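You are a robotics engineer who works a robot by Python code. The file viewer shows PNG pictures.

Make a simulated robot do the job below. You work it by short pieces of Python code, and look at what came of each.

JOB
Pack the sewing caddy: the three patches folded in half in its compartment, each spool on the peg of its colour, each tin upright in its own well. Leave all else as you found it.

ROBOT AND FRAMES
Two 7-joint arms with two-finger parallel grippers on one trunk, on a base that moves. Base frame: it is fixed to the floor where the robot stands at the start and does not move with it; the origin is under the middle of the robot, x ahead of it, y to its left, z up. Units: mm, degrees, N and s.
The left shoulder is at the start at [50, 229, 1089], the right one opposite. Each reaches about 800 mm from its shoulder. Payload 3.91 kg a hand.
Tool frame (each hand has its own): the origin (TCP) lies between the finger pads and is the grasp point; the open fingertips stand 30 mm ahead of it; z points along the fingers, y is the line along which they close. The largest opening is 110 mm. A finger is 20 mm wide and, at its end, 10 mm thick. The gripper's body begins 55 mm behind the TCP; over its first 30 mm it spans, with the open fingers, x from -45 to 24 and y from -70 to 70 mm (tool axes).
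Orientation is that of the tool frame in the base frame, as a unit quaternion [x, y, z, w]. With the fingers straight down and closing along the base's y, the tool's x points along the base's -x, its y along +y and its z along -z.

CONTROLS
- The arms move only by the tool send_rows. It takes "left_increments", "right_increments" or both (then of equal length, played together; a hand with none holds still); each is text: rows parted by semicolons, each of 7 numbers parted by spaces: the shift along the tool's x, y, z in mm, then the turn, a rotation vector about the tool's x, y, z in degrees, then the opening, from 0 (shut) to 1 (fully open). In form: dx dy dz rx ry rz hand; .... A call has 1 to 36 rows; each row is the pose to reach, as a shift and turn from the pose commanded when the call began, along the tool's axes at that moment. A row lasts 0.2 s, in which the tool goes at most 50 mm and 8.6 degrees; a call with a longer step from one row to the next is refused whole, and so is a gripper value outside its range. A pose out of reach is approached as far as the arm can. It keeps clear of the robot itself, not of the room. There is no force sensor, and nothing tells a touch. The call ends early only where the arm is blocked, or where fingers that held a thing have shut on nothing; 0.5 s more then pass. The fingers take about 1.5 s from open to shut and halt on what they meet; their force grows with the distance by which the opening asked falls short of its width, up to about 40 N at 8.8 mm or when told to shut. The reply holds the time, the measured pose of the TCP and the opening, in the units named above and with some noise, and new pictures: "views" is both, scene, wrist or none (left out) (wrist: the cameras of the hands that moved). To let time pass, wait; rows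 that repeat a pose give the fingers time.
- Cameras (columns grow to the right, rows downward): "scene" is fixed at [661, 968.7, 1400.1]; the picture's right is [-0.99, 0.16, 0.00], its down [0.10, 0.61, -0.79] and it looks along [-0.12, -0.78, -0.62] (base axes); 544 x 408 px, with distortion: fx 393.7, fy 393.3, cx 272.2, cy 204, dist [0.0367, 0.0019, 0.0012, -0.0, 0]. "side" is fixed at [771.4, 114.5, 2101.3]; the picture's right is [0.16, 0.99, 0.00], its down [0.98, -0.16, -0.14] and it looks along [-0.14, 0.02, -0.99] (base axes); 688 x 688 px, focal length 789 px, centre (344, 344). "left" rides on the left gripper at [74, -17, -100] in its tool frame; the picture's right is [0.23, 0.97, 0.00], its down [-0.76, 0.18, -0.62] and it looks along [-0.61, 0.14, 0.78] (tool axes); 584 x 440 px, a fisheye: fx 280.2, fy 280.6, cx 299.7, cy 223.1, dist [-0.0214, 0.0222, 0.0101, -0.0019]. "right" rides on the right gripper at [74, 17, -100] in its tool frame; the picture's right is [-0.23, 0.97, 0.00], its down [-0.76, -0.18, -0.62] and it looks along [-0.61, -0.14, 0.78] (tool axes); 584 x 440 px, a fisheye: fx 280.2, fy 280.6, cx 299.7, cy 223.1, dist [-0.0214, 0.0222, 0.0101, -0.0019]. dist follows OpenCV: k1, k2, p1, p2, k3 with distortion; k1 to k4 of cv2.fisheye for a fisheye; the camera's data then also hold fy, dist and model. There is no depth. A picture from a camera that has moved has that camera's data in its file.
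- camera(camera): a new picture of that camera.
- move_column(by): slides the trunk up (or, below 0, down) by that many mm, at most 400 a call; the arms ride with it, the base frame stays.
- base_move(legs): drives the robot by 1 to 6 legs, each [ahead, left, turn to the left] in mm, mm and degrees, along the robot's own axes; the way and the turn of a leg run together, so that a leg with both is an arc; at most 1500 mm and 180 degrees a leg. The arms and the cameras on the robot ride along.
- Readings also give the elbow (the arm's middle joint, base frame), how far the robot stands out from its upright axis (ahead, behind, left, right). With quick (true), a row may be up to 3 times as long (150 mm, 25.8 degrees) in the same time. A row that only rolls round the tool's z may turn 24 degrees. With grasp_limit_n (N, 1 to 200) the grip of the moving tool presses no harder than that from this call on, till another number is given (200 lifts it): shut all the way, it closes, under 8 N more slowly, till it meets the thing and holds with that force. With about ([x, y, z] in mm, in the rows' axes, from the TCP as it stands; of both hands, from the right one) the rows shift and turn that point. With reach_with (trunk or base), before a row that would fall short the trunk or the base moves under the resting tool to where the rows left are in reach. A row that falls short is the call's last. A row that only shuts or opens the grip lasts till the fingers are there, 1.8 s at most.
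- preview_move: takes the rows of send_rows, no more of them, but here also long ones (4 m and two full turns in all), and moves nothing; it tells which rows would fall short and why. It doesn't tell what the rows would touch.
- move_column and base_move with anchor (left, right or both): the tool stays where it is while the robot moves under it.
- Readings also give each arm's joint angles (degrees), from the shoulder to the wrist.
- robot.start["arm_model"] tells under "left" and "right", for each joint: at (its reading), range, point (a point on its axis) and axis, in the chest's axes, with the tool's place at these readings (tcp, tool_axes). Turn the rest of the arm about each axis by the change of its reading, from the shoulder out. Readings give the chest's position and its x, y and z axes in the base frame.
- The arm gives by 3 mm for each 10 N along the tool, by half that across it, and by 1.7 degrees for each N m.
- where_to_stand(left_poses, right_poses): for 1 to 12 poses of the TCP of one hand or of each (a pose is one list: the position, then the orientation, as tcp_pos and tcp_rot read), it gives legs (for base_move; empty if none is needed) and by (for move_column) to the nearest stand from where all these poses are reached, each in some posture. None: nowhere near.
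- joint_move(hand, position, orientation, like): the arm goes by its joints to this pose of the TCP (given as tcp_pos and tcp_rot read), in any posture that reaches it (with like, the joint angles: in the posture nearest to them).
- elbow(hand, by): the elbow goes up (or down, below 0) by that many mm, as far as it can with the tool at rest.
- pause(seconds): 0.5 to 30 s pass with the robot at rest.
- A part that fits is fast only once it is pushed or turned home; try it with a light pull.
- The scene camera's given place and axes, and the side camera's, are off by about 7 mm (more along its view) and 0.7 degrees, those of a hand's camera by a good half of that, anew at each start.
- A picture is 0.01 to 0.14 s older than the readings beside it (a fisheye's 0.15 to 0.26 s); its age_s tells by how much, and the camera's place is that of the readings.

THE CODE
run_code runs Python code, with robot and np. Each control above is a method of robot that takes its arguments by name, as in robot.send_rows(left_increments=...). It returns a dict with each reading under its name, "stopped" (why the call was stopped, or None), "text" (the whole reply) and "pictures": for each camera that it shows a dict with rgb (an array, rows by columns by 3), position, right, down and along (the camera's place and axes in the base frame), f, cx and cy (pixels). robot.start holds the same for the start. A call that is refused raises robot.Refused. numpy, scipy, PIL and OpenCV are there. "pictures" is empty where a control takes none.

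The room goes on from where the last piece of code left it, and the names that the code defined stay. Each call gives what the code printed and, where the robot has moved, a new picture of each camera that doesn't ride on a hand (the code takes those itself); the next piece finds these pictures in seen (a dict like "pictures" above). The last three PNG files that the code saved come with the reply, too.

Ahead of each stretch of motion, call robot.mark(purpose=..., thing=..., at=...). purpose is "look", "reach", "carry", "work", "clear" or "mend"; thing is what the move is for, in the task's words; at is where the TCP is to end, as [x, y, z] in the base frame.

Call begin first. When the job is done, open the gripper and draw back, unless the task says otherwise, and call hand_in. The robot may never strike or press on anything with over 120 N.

Request:
begin()

```text
The code runs in /workdir/runs/start0.
time_s: 0.0
left_tcp_pos: [470.3, 90.3, 1052.6]
left_tcp_rot: [-0.001, 1.0, -0.004, -0.001]
left_width: 110.0
left_joint angles: [111.5, 25.8, -92.0, 87.4, -70.6, 97.8, -117.2]
left_elbow: [318.0, 346.1, 1193.9]
right_tcp_pos: [379.6, -266.6, 1039.9]
right_tcp_rot: [0.0, 1.0, 0.002, -0.004]
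right_width: 110.0
right_joint angles: [-21.8, 133.3, 31.9, 114.9, -51.9, 76.9, -139.4]
right_elbow: [147.8, -447.0, 1287.0]
trunk travel left (down, up): [-309.0, 194.0]
robot x, y, heading: [2.6, -1.6, 0.1]
stands out: [520.0, 300.0, 410.0, 520.0]
chest position: [0.1, 0.0, 1088.8]
chest axes: [[1.0, 0.0, 0.0], [0.0, 1.0, 0.0], [0.0, 0.0, 1.0]]
at 0 s; pictures: scene, side
```

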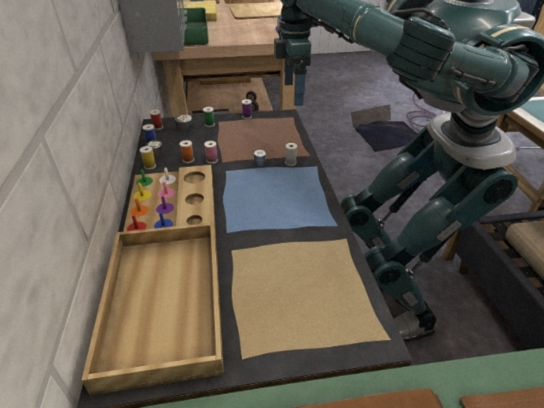

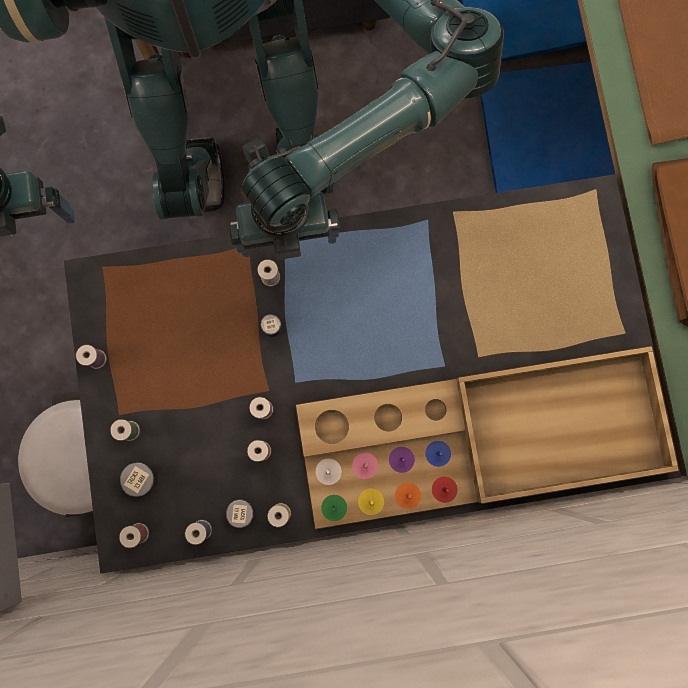

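```python
import cv2, json
from PIL import Image
S=robot.start
print(S.keys())
print(S['text'])
for k,v in S['pictures'].items():
    print(k,{a:b for a,b in v.items() if a!='rgb'})
print(S['arm_model'])
def save(img,name,scale=1,crop=None):
    if crop is not None:
        x0,y0,x1,y1=crop; img=img[y0:y1,x0:x1]
    im=cv2.resize(np.ascontiguousarray(img),None,fx=scale,fy=scale,interpolation=cv2.INTER_CUBIC)
    Image.fromarray(im).save(name)
save(S['pictures']['side']['rgb'],'side_a.png',3,(50,200,390,590))
save(S['pictures']['side']['rgb'],'side_b.png',3,(280,170,688,550))
save(S['pictures']['scene']['rgb'],'scene_a.png',4,(100,80,360,270))
```

```text
dict_keys(['stopped', 'text', 'time_s', 'left_tcp_pos', 'left_tcp_rot', 'left_width', 'left_joint angles', 'left_elbow', 'right_tcp_pos', 'right_tcp_rot', 'right_width', 'right_joint angles', 'right_elbow', 'trunk travel left (down, up)', 'robot x, y, heading', 'stands out', 'chest position', 'chest axes', 'pictures', 'arm_model'])
time_s: 0.0
left_tcp_pos: [470.3, 90.3, 1052.6]
left_tcp_rot: [-0.001, 1.0, -0.004, -0.001]
left_width: 110.0
left_joint angles: [111.5, 25.8, -92.0, 87.4, -70.6, 97.8, -117.2]
left_elbow: [318.0, 346.1, 1193.9]
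right_tcp_pos: [379.6, -266.6, 1039.9]
right_tcp_rot: [0.0, 1.0, 0.002, -0.004]
right_width: 110.0
right_joint angles: [-21.8, 133.3, 31.9, 114.9, -51.9, 76.9, -139.4]
right_elbow: [147.8, -447.0, 1287.0]
trunk travel left (down, up): [-309.0, 194.0]
robot x, y, heading: [2.6, -1.6, 0.1]
stands out: [520.0, 300.0, 410.0, 520.0]
chest position: [0.1, 0.0, 1088.8]
chest axes: [[1.0, 0.0, 0.0], [0.0, 1.0, 0.0], [0.0, 0.0, 1.0]]
scene {'position': array([ 661. ,  968.7, 1400.1]), 'right': array([-0.9877,  0.1564,  0.    ]), 'down': array([ 0.0962,  0.6075, -0.7885]), 'along': array([-0.1233, -0.7788, -0.6151]), 'f': 393.7, 'cx': 272.2, 'cy': 204.0, 'fy': 393.3, 'dist': array([ 0.0367,  0.0019,  0.0012, -0.    ,  0.    ]), 'model': 'radial', 'age_s': 0.09}
right {'position': array([ 307.1, -249.6, 1140.6]), 'right': array([0.2279, 0.9737, 0.0028]), 'down': array([ 0.766 , -0.181 ,  0.6168]), 'along': array([ 0.6011, -0.1385, -0.7871]), 'f': 280.2, 'cx': 299.7, 'cy': 223.1, 'fy': 280.6, 'dist': array([-0.0214,  0.0222,  0.0101, -0.0019]), 'model': 'fisheye', 'age_s': 0.242}
left {'position': array([ 396.3,   74.1, 1152.6]), 'right': array([-0.2275,  0.9738, -0.005 ]), 'down': array([0.763 , 0.1814, 0.6205]), 'along': array([ 0.6051,  0.1374, -0.7843]), 'f': 280.2, 'cx': 299.7, 'cy': 223.1, 'fy': 280.6, 'dist': array([-0.0214,  0.0222,  0.0101, -0.0019]), 'model': 'fisheye', 'age_s': 0.19}
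side {'position': array([ 771.4,  114.5, 2101.3]), 'right': array([0.1613, 0.9869, 0.    ]), 'down': array([ 0.977 , -0.1597, -0.141 ]), 'along': array([-0.1392,  0.0227, -0.99  ]), 'f': 789.3, 'cx': 344.0, 'cy': 344.0, 'age_s': 0.083}
{'left': {'at': [111.53, 25.8, -92.02, 87.45, -70.57, 97.84, -117.22], 'range': [[-66.0, 170.0], [-23.0, 147.0], [-147.0, 147.0], [2.0, 144.0], [-164.0, 164.0], [-115.0, 115.0], [-172.0, 172.0]], 'point': [[50.0, 164.6, 0.0], [50.0, 229.0, 0.0], [127.9, 269.5, 30.7], [318.0, 345.9, 105.0], [378.0, 271.0, 125.0], [470.7, 91.6, 153.9], [470.5, 91.2, 98.9]], 'axis': [[0.0, -1.0, 0.0], [-0.367, 0.0, 0.9302], [-0.8375, -0.4352, -0.3304], [0.3524, 0.0318, -0.9353], [-0.4544, 0.8795, -0.1414], [0.8887, 0.4584, -0.0051], [0.0022, 0.0068, 1.0]], 'slides': [False, False, False, False, False, False, False], 'tcp': [470.2, 90.3, -36.1], 'tool_axes': [[-1.0, -0.0012, 0.0022], [-0.0012, 1.0, -0.0068], [-0.0022, -0.0068, -1.0]]}, 'right': {'at': [-21.79, 133.28, 31.86, 114.89, -51.87, 76.88, -139.4], 'range': [[-66.0, 170.0], [-23.0, 147.0], [-147.0, 147.0], [2.0, 144.0], [-164.0, 164.0], [-115.0, 115.0], [-172.0, 172.0]], 'point': [[50.0, -164.6, 0.0], [50.0, -229.0, 0.0], [73.7, -296.7, 59.2], [147.5, -447.4, 198.2], [230.8, -396.7, 188.0], [381.3, -267.2, 141.0], [380.9, -267.0, 86.0]], 'axis': [[0.0, -1.0, 0.0], [-0.9285, 0.0, 0.3712], [0.2545, -0.728, 0.6366], [-0.2606, 0.5823, 0.7701], [0.7376, 0.6347, -0.2303], [-0.6509, 0.7592, 0.0075], [-0.0075, 0.0034, -1.0]], 'slides': [False, False, False, False, False, False, False], 'tcp': [379.8, -266.6, -49.0], 'tool_axes': [[-1.0, -0.0001, 0.0075], [-0.0001, 1.0, 0.0034], [-0.0075, 0.0034, -1.0]]}}
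at 0 s; pictures: side_a.png, side_b.png, scene_a.png
```

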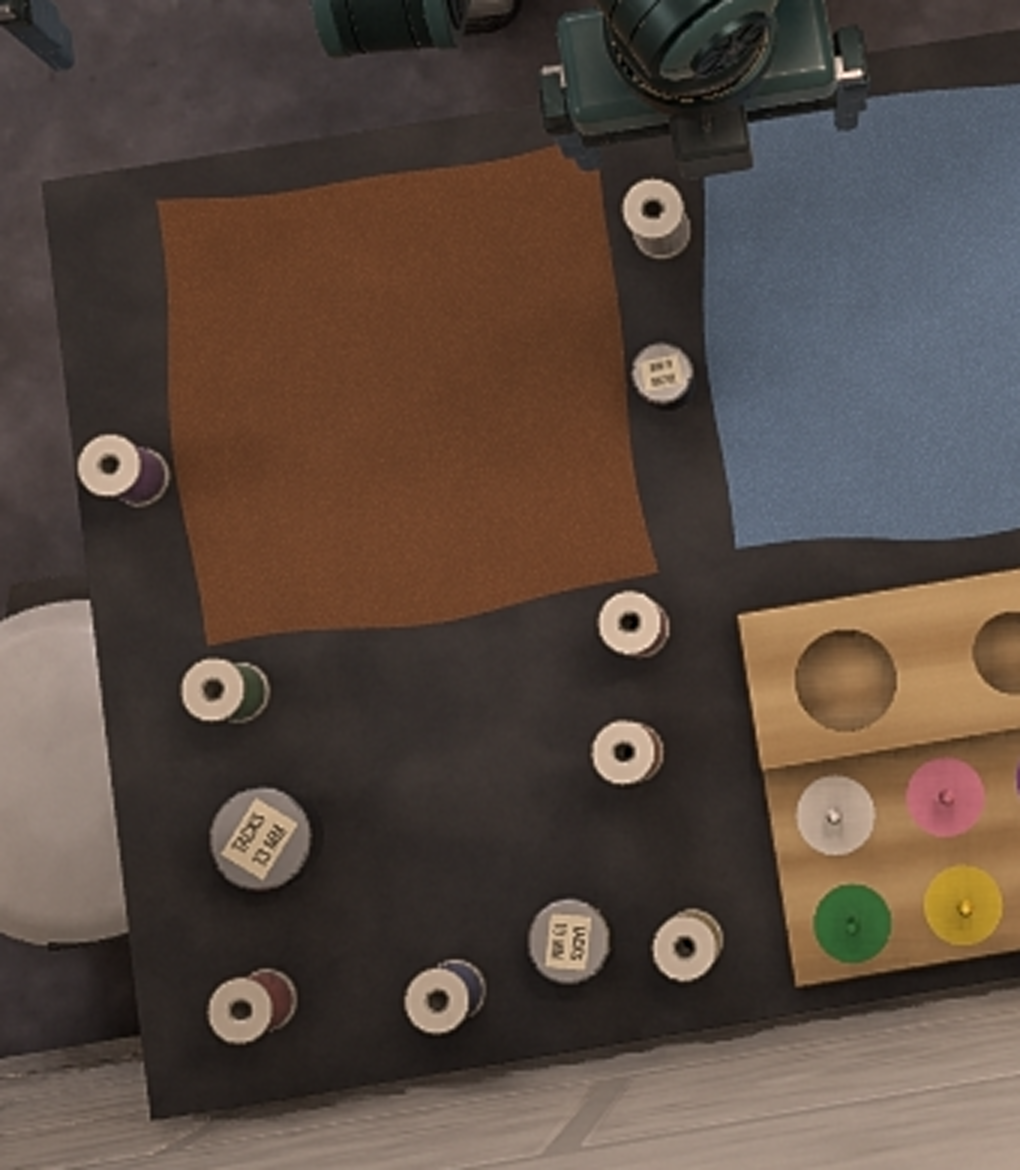

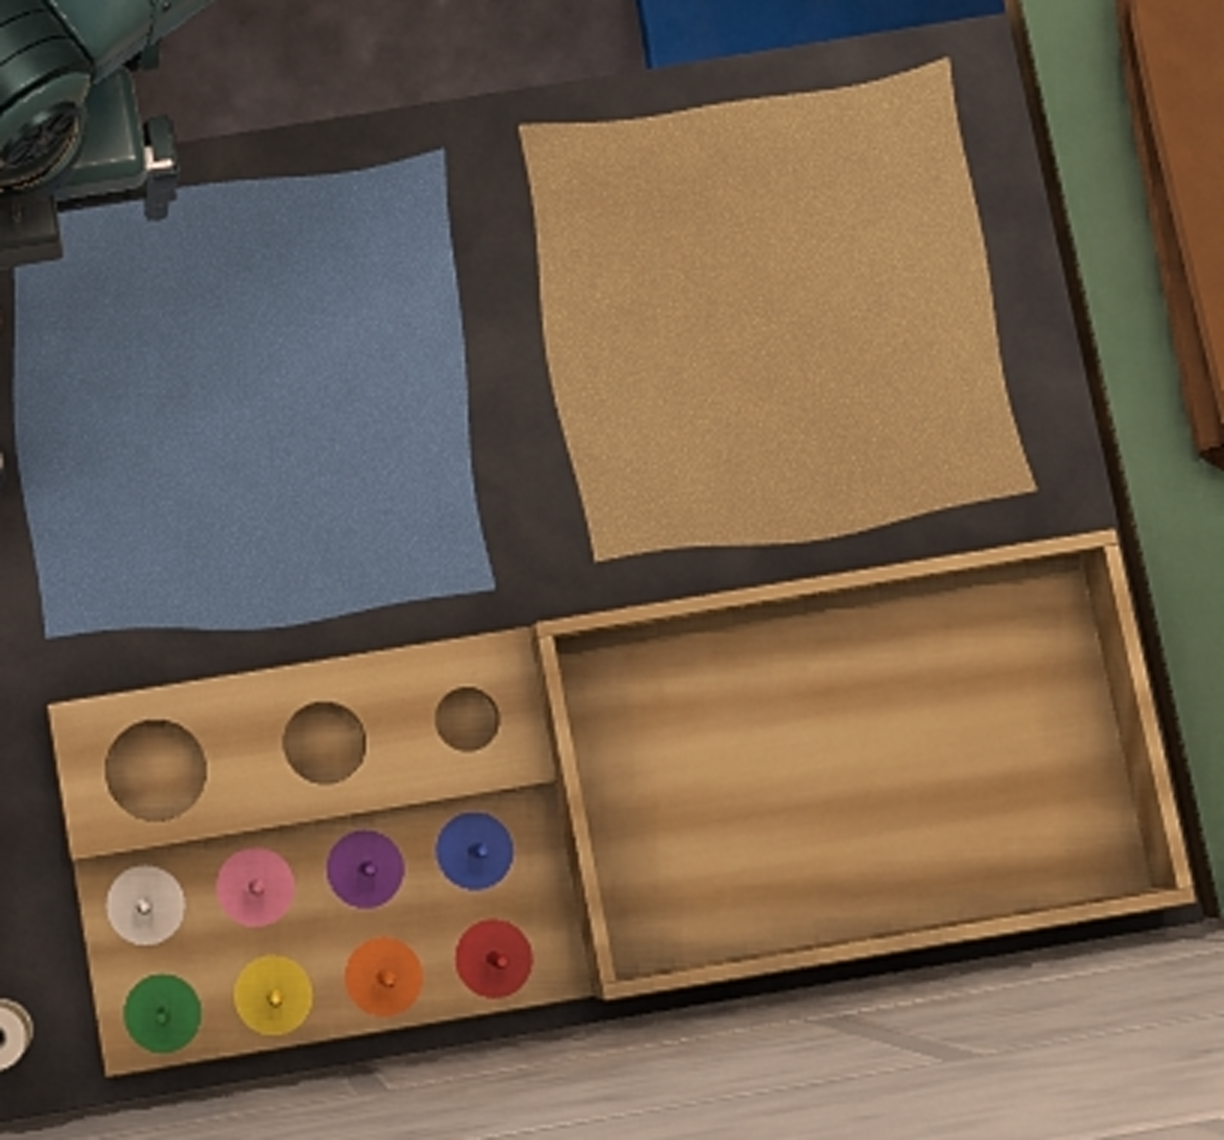

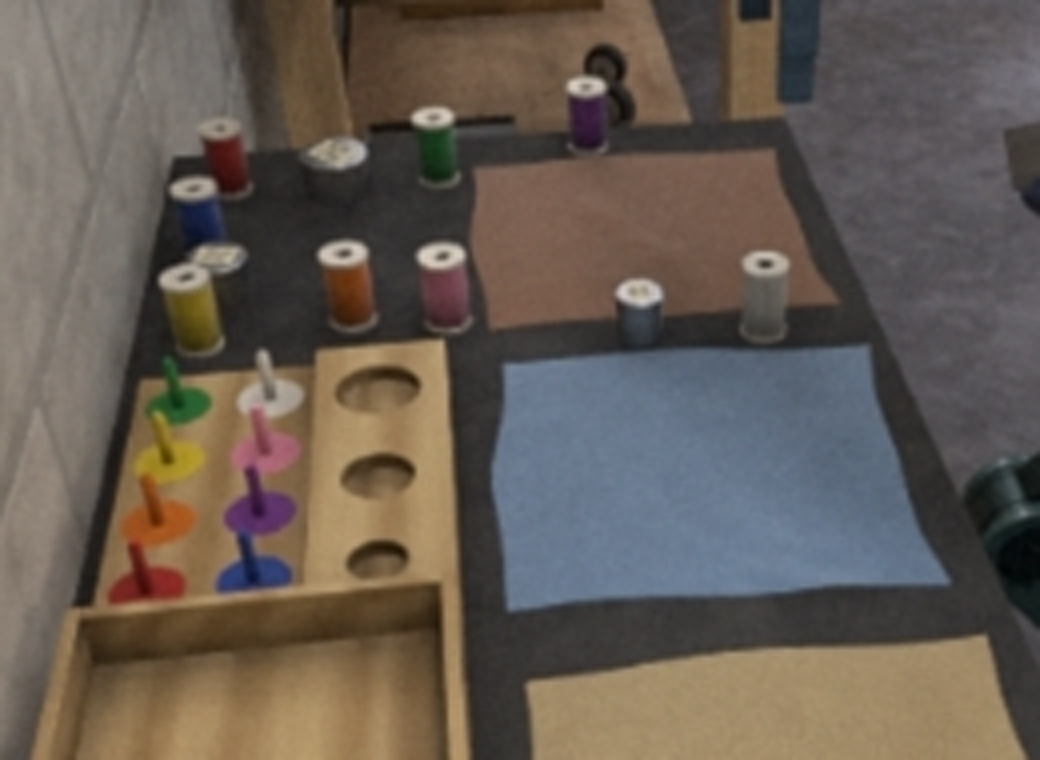

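```python
P0=dict(S['pictures'])
save(P0['left']['rgb'],'l0.png',2)
save(P0['right']['rgb'],'r0.png',2)
save(P0['scene']['rgb'],'s0.png',2.5)
r=robot.camera(camera='left'); print(r['text']); print(r.keys())
```

```text
taken
dict_keys(['stopped', 'text', 'taken', 'pictures'])
at 0 s; pictures: l0.png, r0.png, s0.png
```

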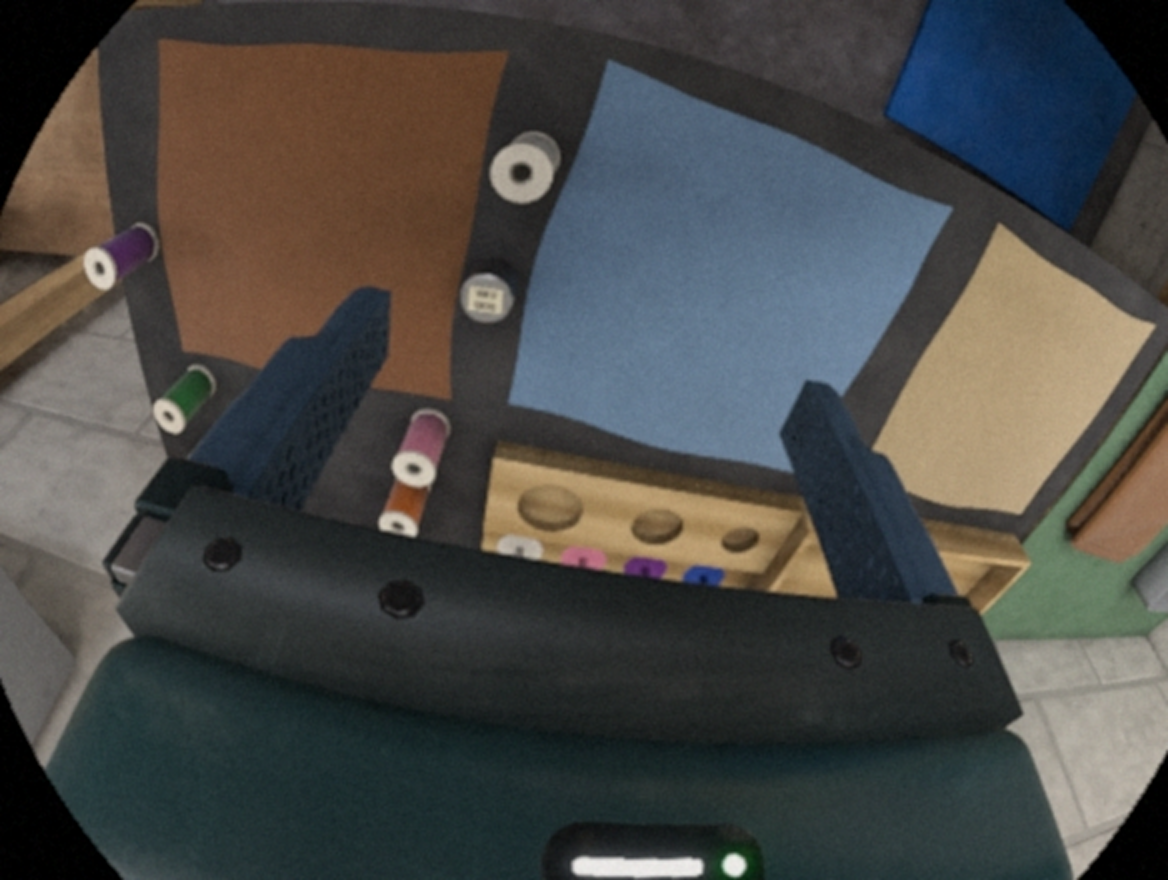

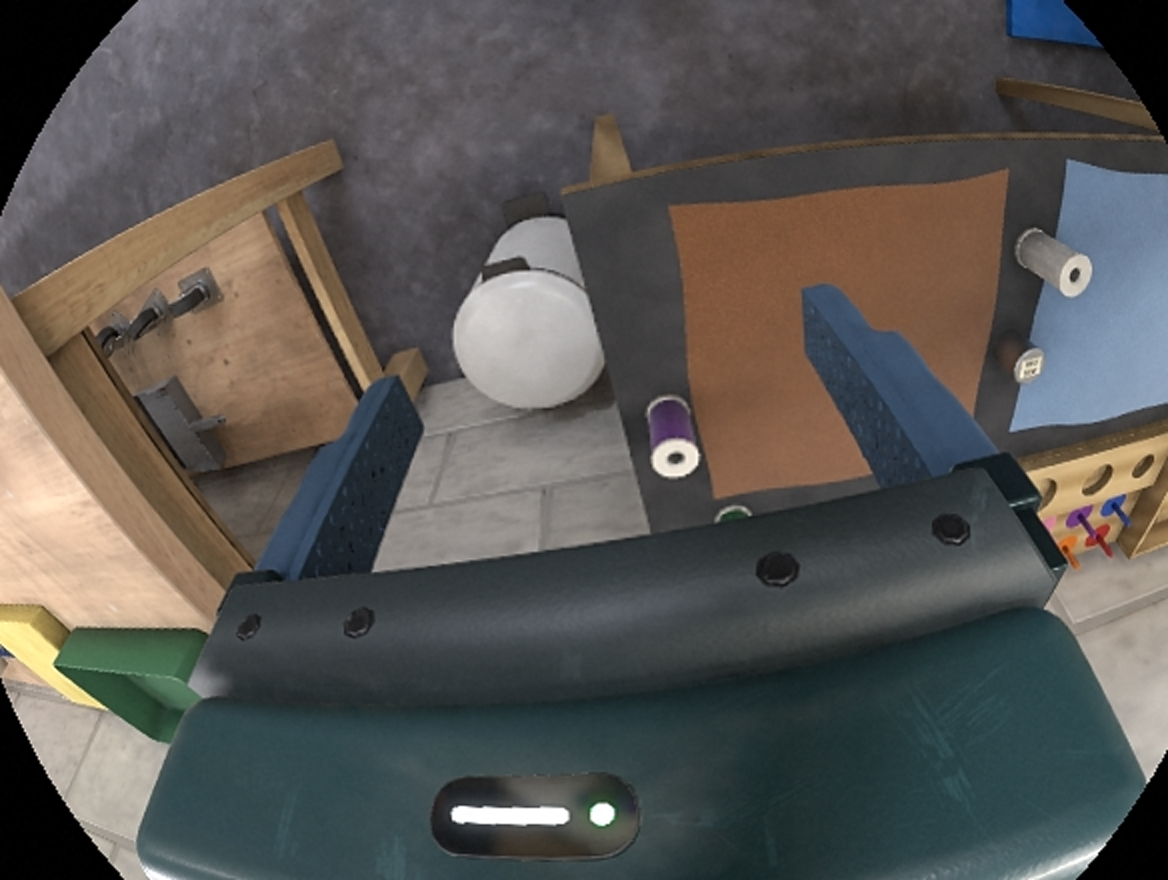

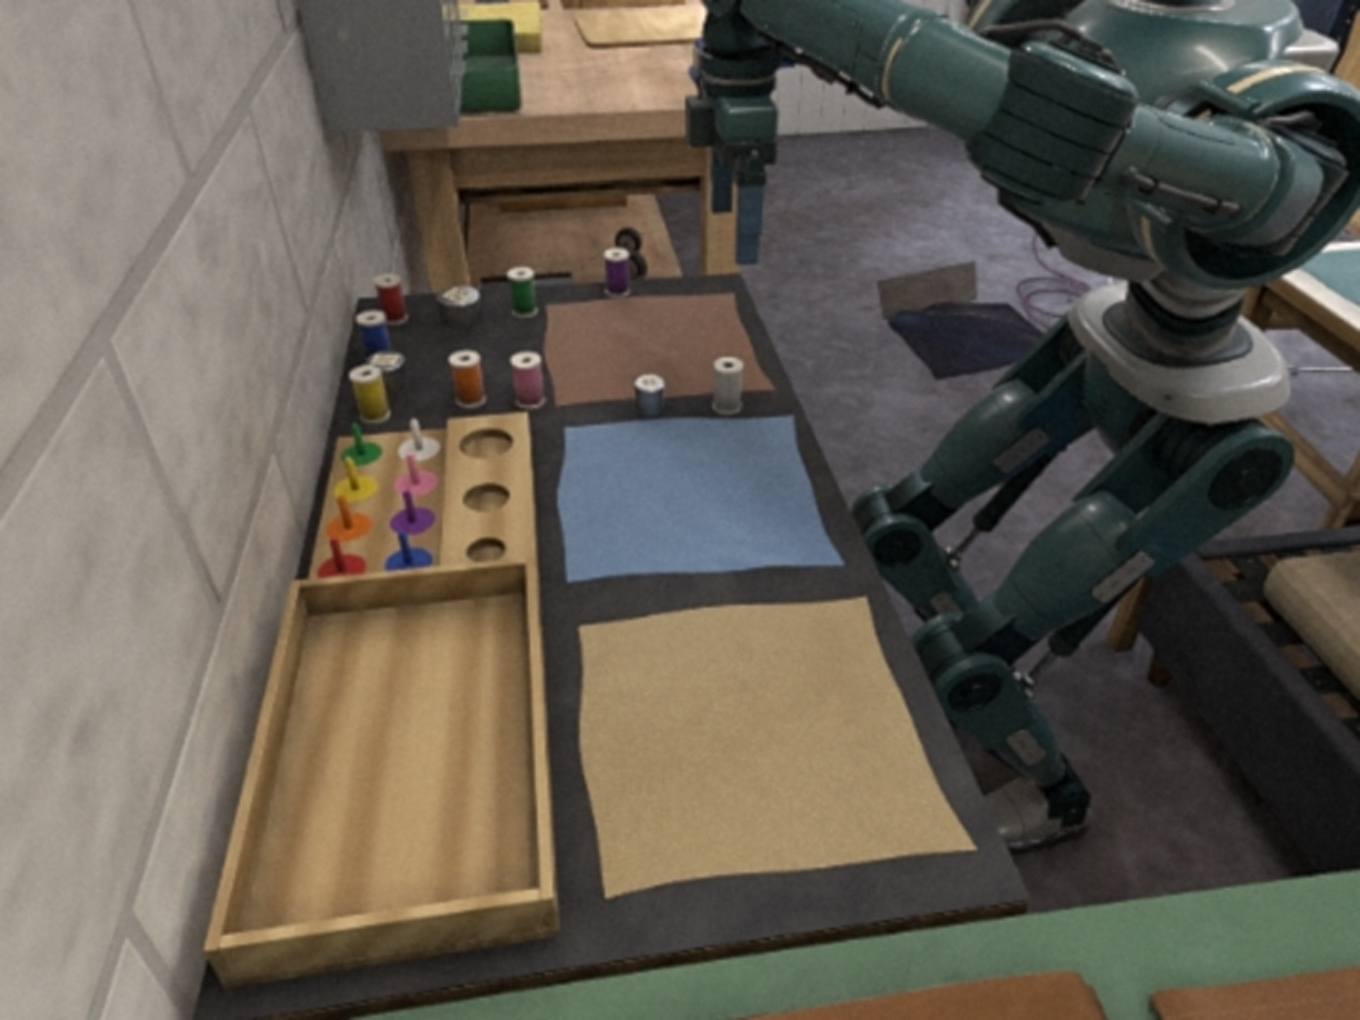

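```python
from scipy.spatial.transform import Rotation as R
from scipy.optimize import least_squares
def snap(cam,n=6):
    ps=[robot.camera(camera=cam)['pictures'][cam] for _ in range(n)]
    p=dict(ps[-1]); p['rgb']=np.clip(np.mean([q['rgb'].astype(float) for q in ps],0),0,255).astype(np.uint8)
    for k in ['position','right','down','along']:
        p[k]=np.mean([q[k] for q in ps],0)
    p['name']=cam
    return p
A={c:snap(c,8) for c in ['scene','side','left','right']}
def Rcam(p):
    M=np.stack([p['right'],p['down'],p['along']],1)
    u,_,vt=np.linalg.svd(M); return u@vt
def proj(p,X):
    X=np.atleast_2d(np.array(X,float)); c=(X-p['position'])@Rcam(p)
    fx=p['f']; fy=p.get('fy',fx); m=p.get('model')
    if m=='fisheye':
        r=np.hypot(c[:,0],c[:,1]); th=np.arctan2(r,c[:,2]); k=p['dist']
        td=th*(1+k[0]*th**2+k[1]*th**4+k[2]*th**6+k[3]*th**8)
        x=c[:,0]/np.maximum(r,1e-9)*td; y=c[:,1]/np.maximum(r,1e-9)*td
    else:
        x=c[:,0]/c[:,2]; y=c[:,1]/c[:,2]
        if m=='radial':
            k1,k2,p1,p2,k3=p['dist']; r2=x*x+y*y; g=1+k1*r2+k2*r2**2+k3*r2**3
            x,y=x*g+2*p1*x*y+p2*(r2+2*x*x), y*g+p1*(r2+2*y*y)+2*p2*x*y
    return np.stack([fx*x+p['cx'],fy*y+p['cy']],1)
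def ray(p,uv):
    uv=np.atleast_2d(np.array(uv,float)); fx=p['f']; fy=p.get('fy',fx); m=p.get('model')
    x=(uv[:,0]-p['cx'])/fx; y=(uv[:,1]-p['cy'])/fy
    if m=='fisheye':
        td=np.hypot(x,y); th=td.copy(); k=p['dist']
        for _ in range(20):
            th=td/(1+k[0]*th**2+k[1]*th**4+k[2]*th**6+k[3]*th**8)
        s=np.sin(th)/np.maximum(td,1e-9); d=np.stack([x*s,y*s,np.cos(th)],1)
    else:
        if m=='radial':
            k1,k2,p1,p2,k3=p['dist']; x0,y0=x.copy(),y.copy()
            for _ in range(20):
                r2=x*x+y*y; g=1+k1*r2+k2*r2**2+k3*r2**3
                x,y=(x0-2*p1*x*y-p2*(r2+2*x*x))/g,(y0-p1*(r2+2*y*y)-2*p2*x*y)/g
        d=np.stack([x,y,np.ones_like(x)],1); d/=np.linalg.norm(d,axis=1)[:,None]
    return d@Rcam(p).T
def onz(p,uv,z):
    d=ray(p,uv); t=(z-p['position'][2])/d[:,2]; return p['position']+d*t[:,None]
def tri(obs):
    M=np.zeros((3,3)); b=np.zeros(3)
    for p,uv in obs:
        d=ray(p,uv)[0]; Q=np.eye(3)-np.outer(d,d); M+=Q; b+=Q@p['position']
    return np.linalg.solve(M,b)
save(A['left']['rgb'],'l0.png',4,(30,10,330,310))
save(A['right']['rgb'],'r0.png',4,(270,60,584,300))
save(A['scene']['rgb'],'s0.png',6,(115,90,340,245))
for c in A: print(c,A[c]['position'],A[c]['along'])
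```

```text
scene [ 661.   968.7 1400.1] [-0.1233 -0.7788 -0.6151]
side [ 771.4  114.5 2101.3] [-0.1392  0.0227 -0.99  ]
left [ 396.3   74.1 1152.6] [ 0.6051  0.1374 -0.7843]
right [ 307.1 -249.6 1140.6] [ 0.6011 -0.1385 -0.7871]
at 0 s; pictures: l0.png, r0.png, s0.png
```

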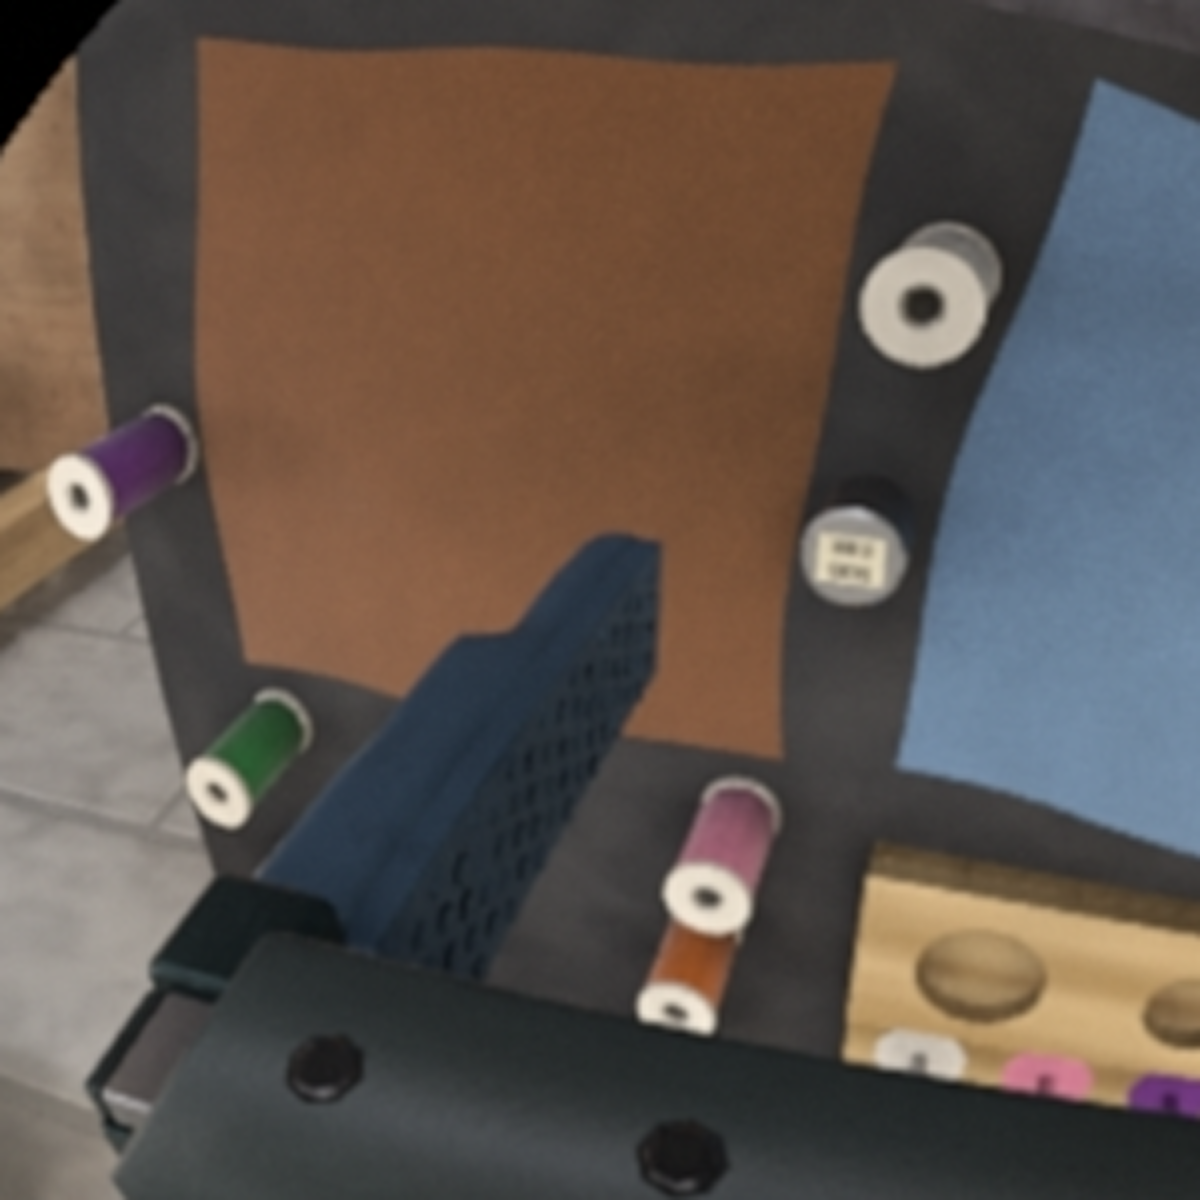

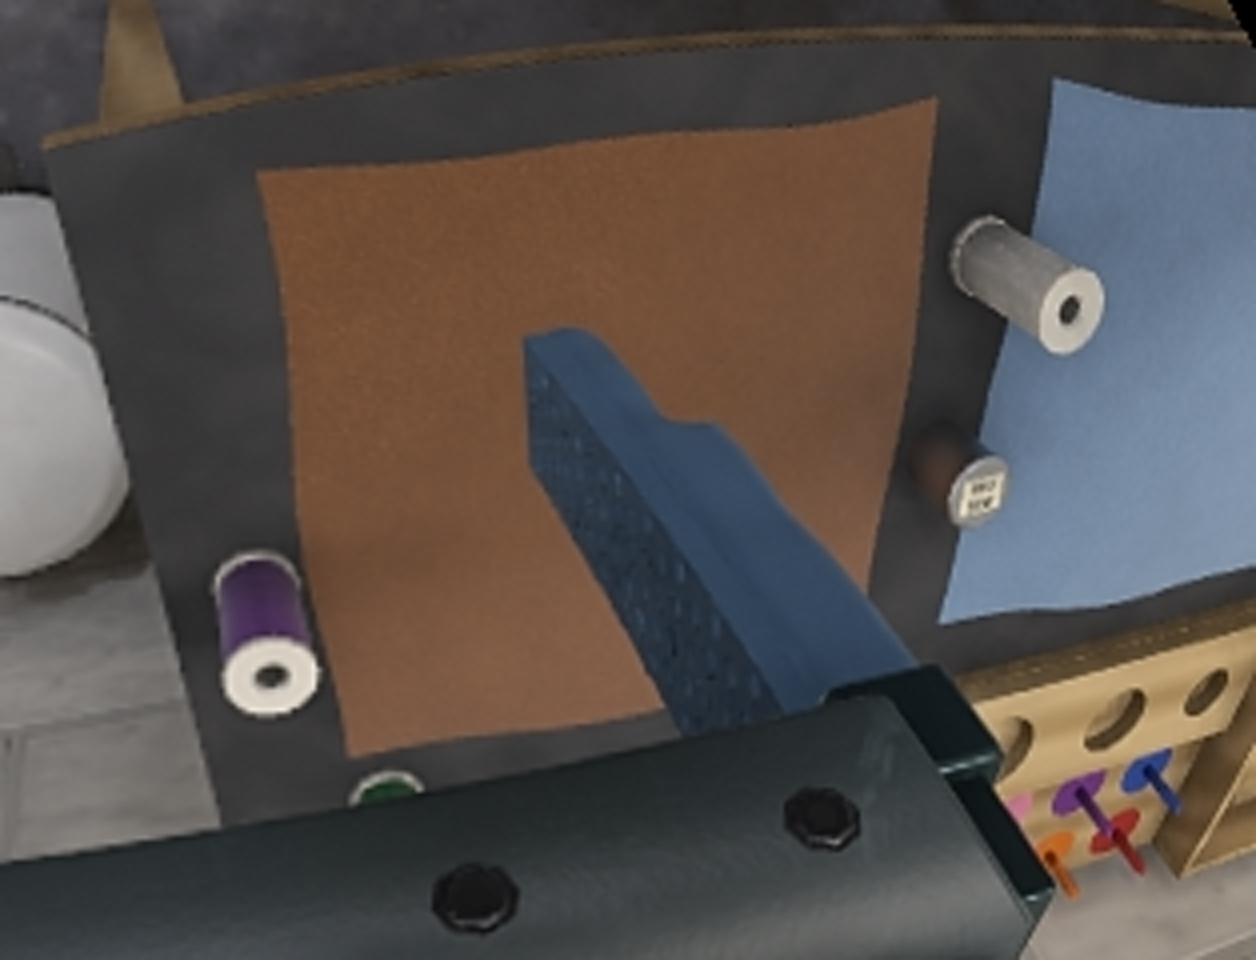

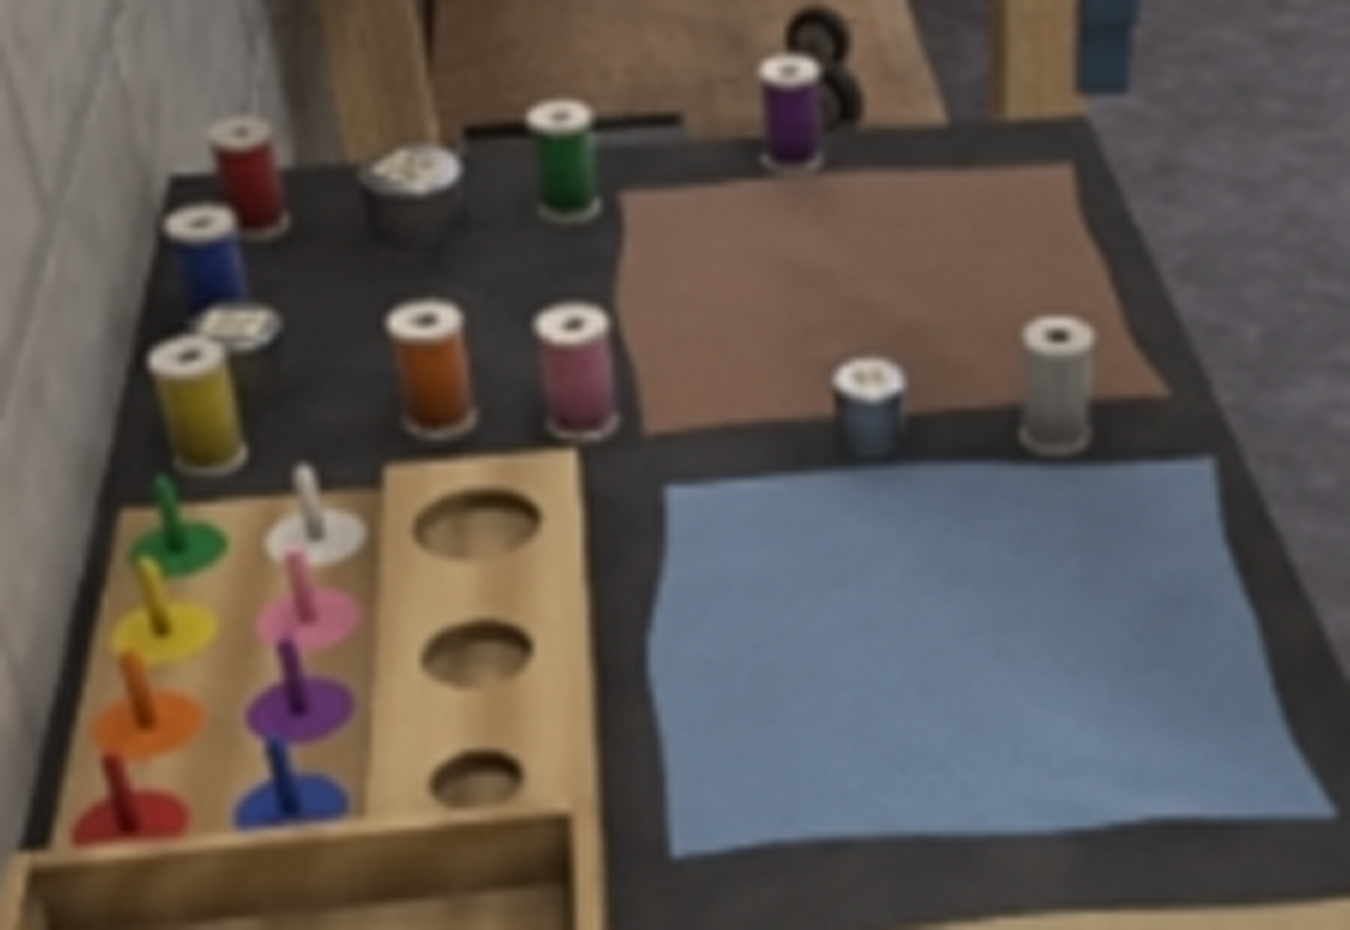

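```python
save(A['left']['rgb'],'l0.png',4,(230,10,584,320))
save(A['side']['rgb'],'r0.png',7,(288,368,488,538))
save(A['scene']['rgb'],'s0.png',4,(70,210,420,408))
```

```text
at 0 s; pictures: l0.png, r0.png, s0.png
```

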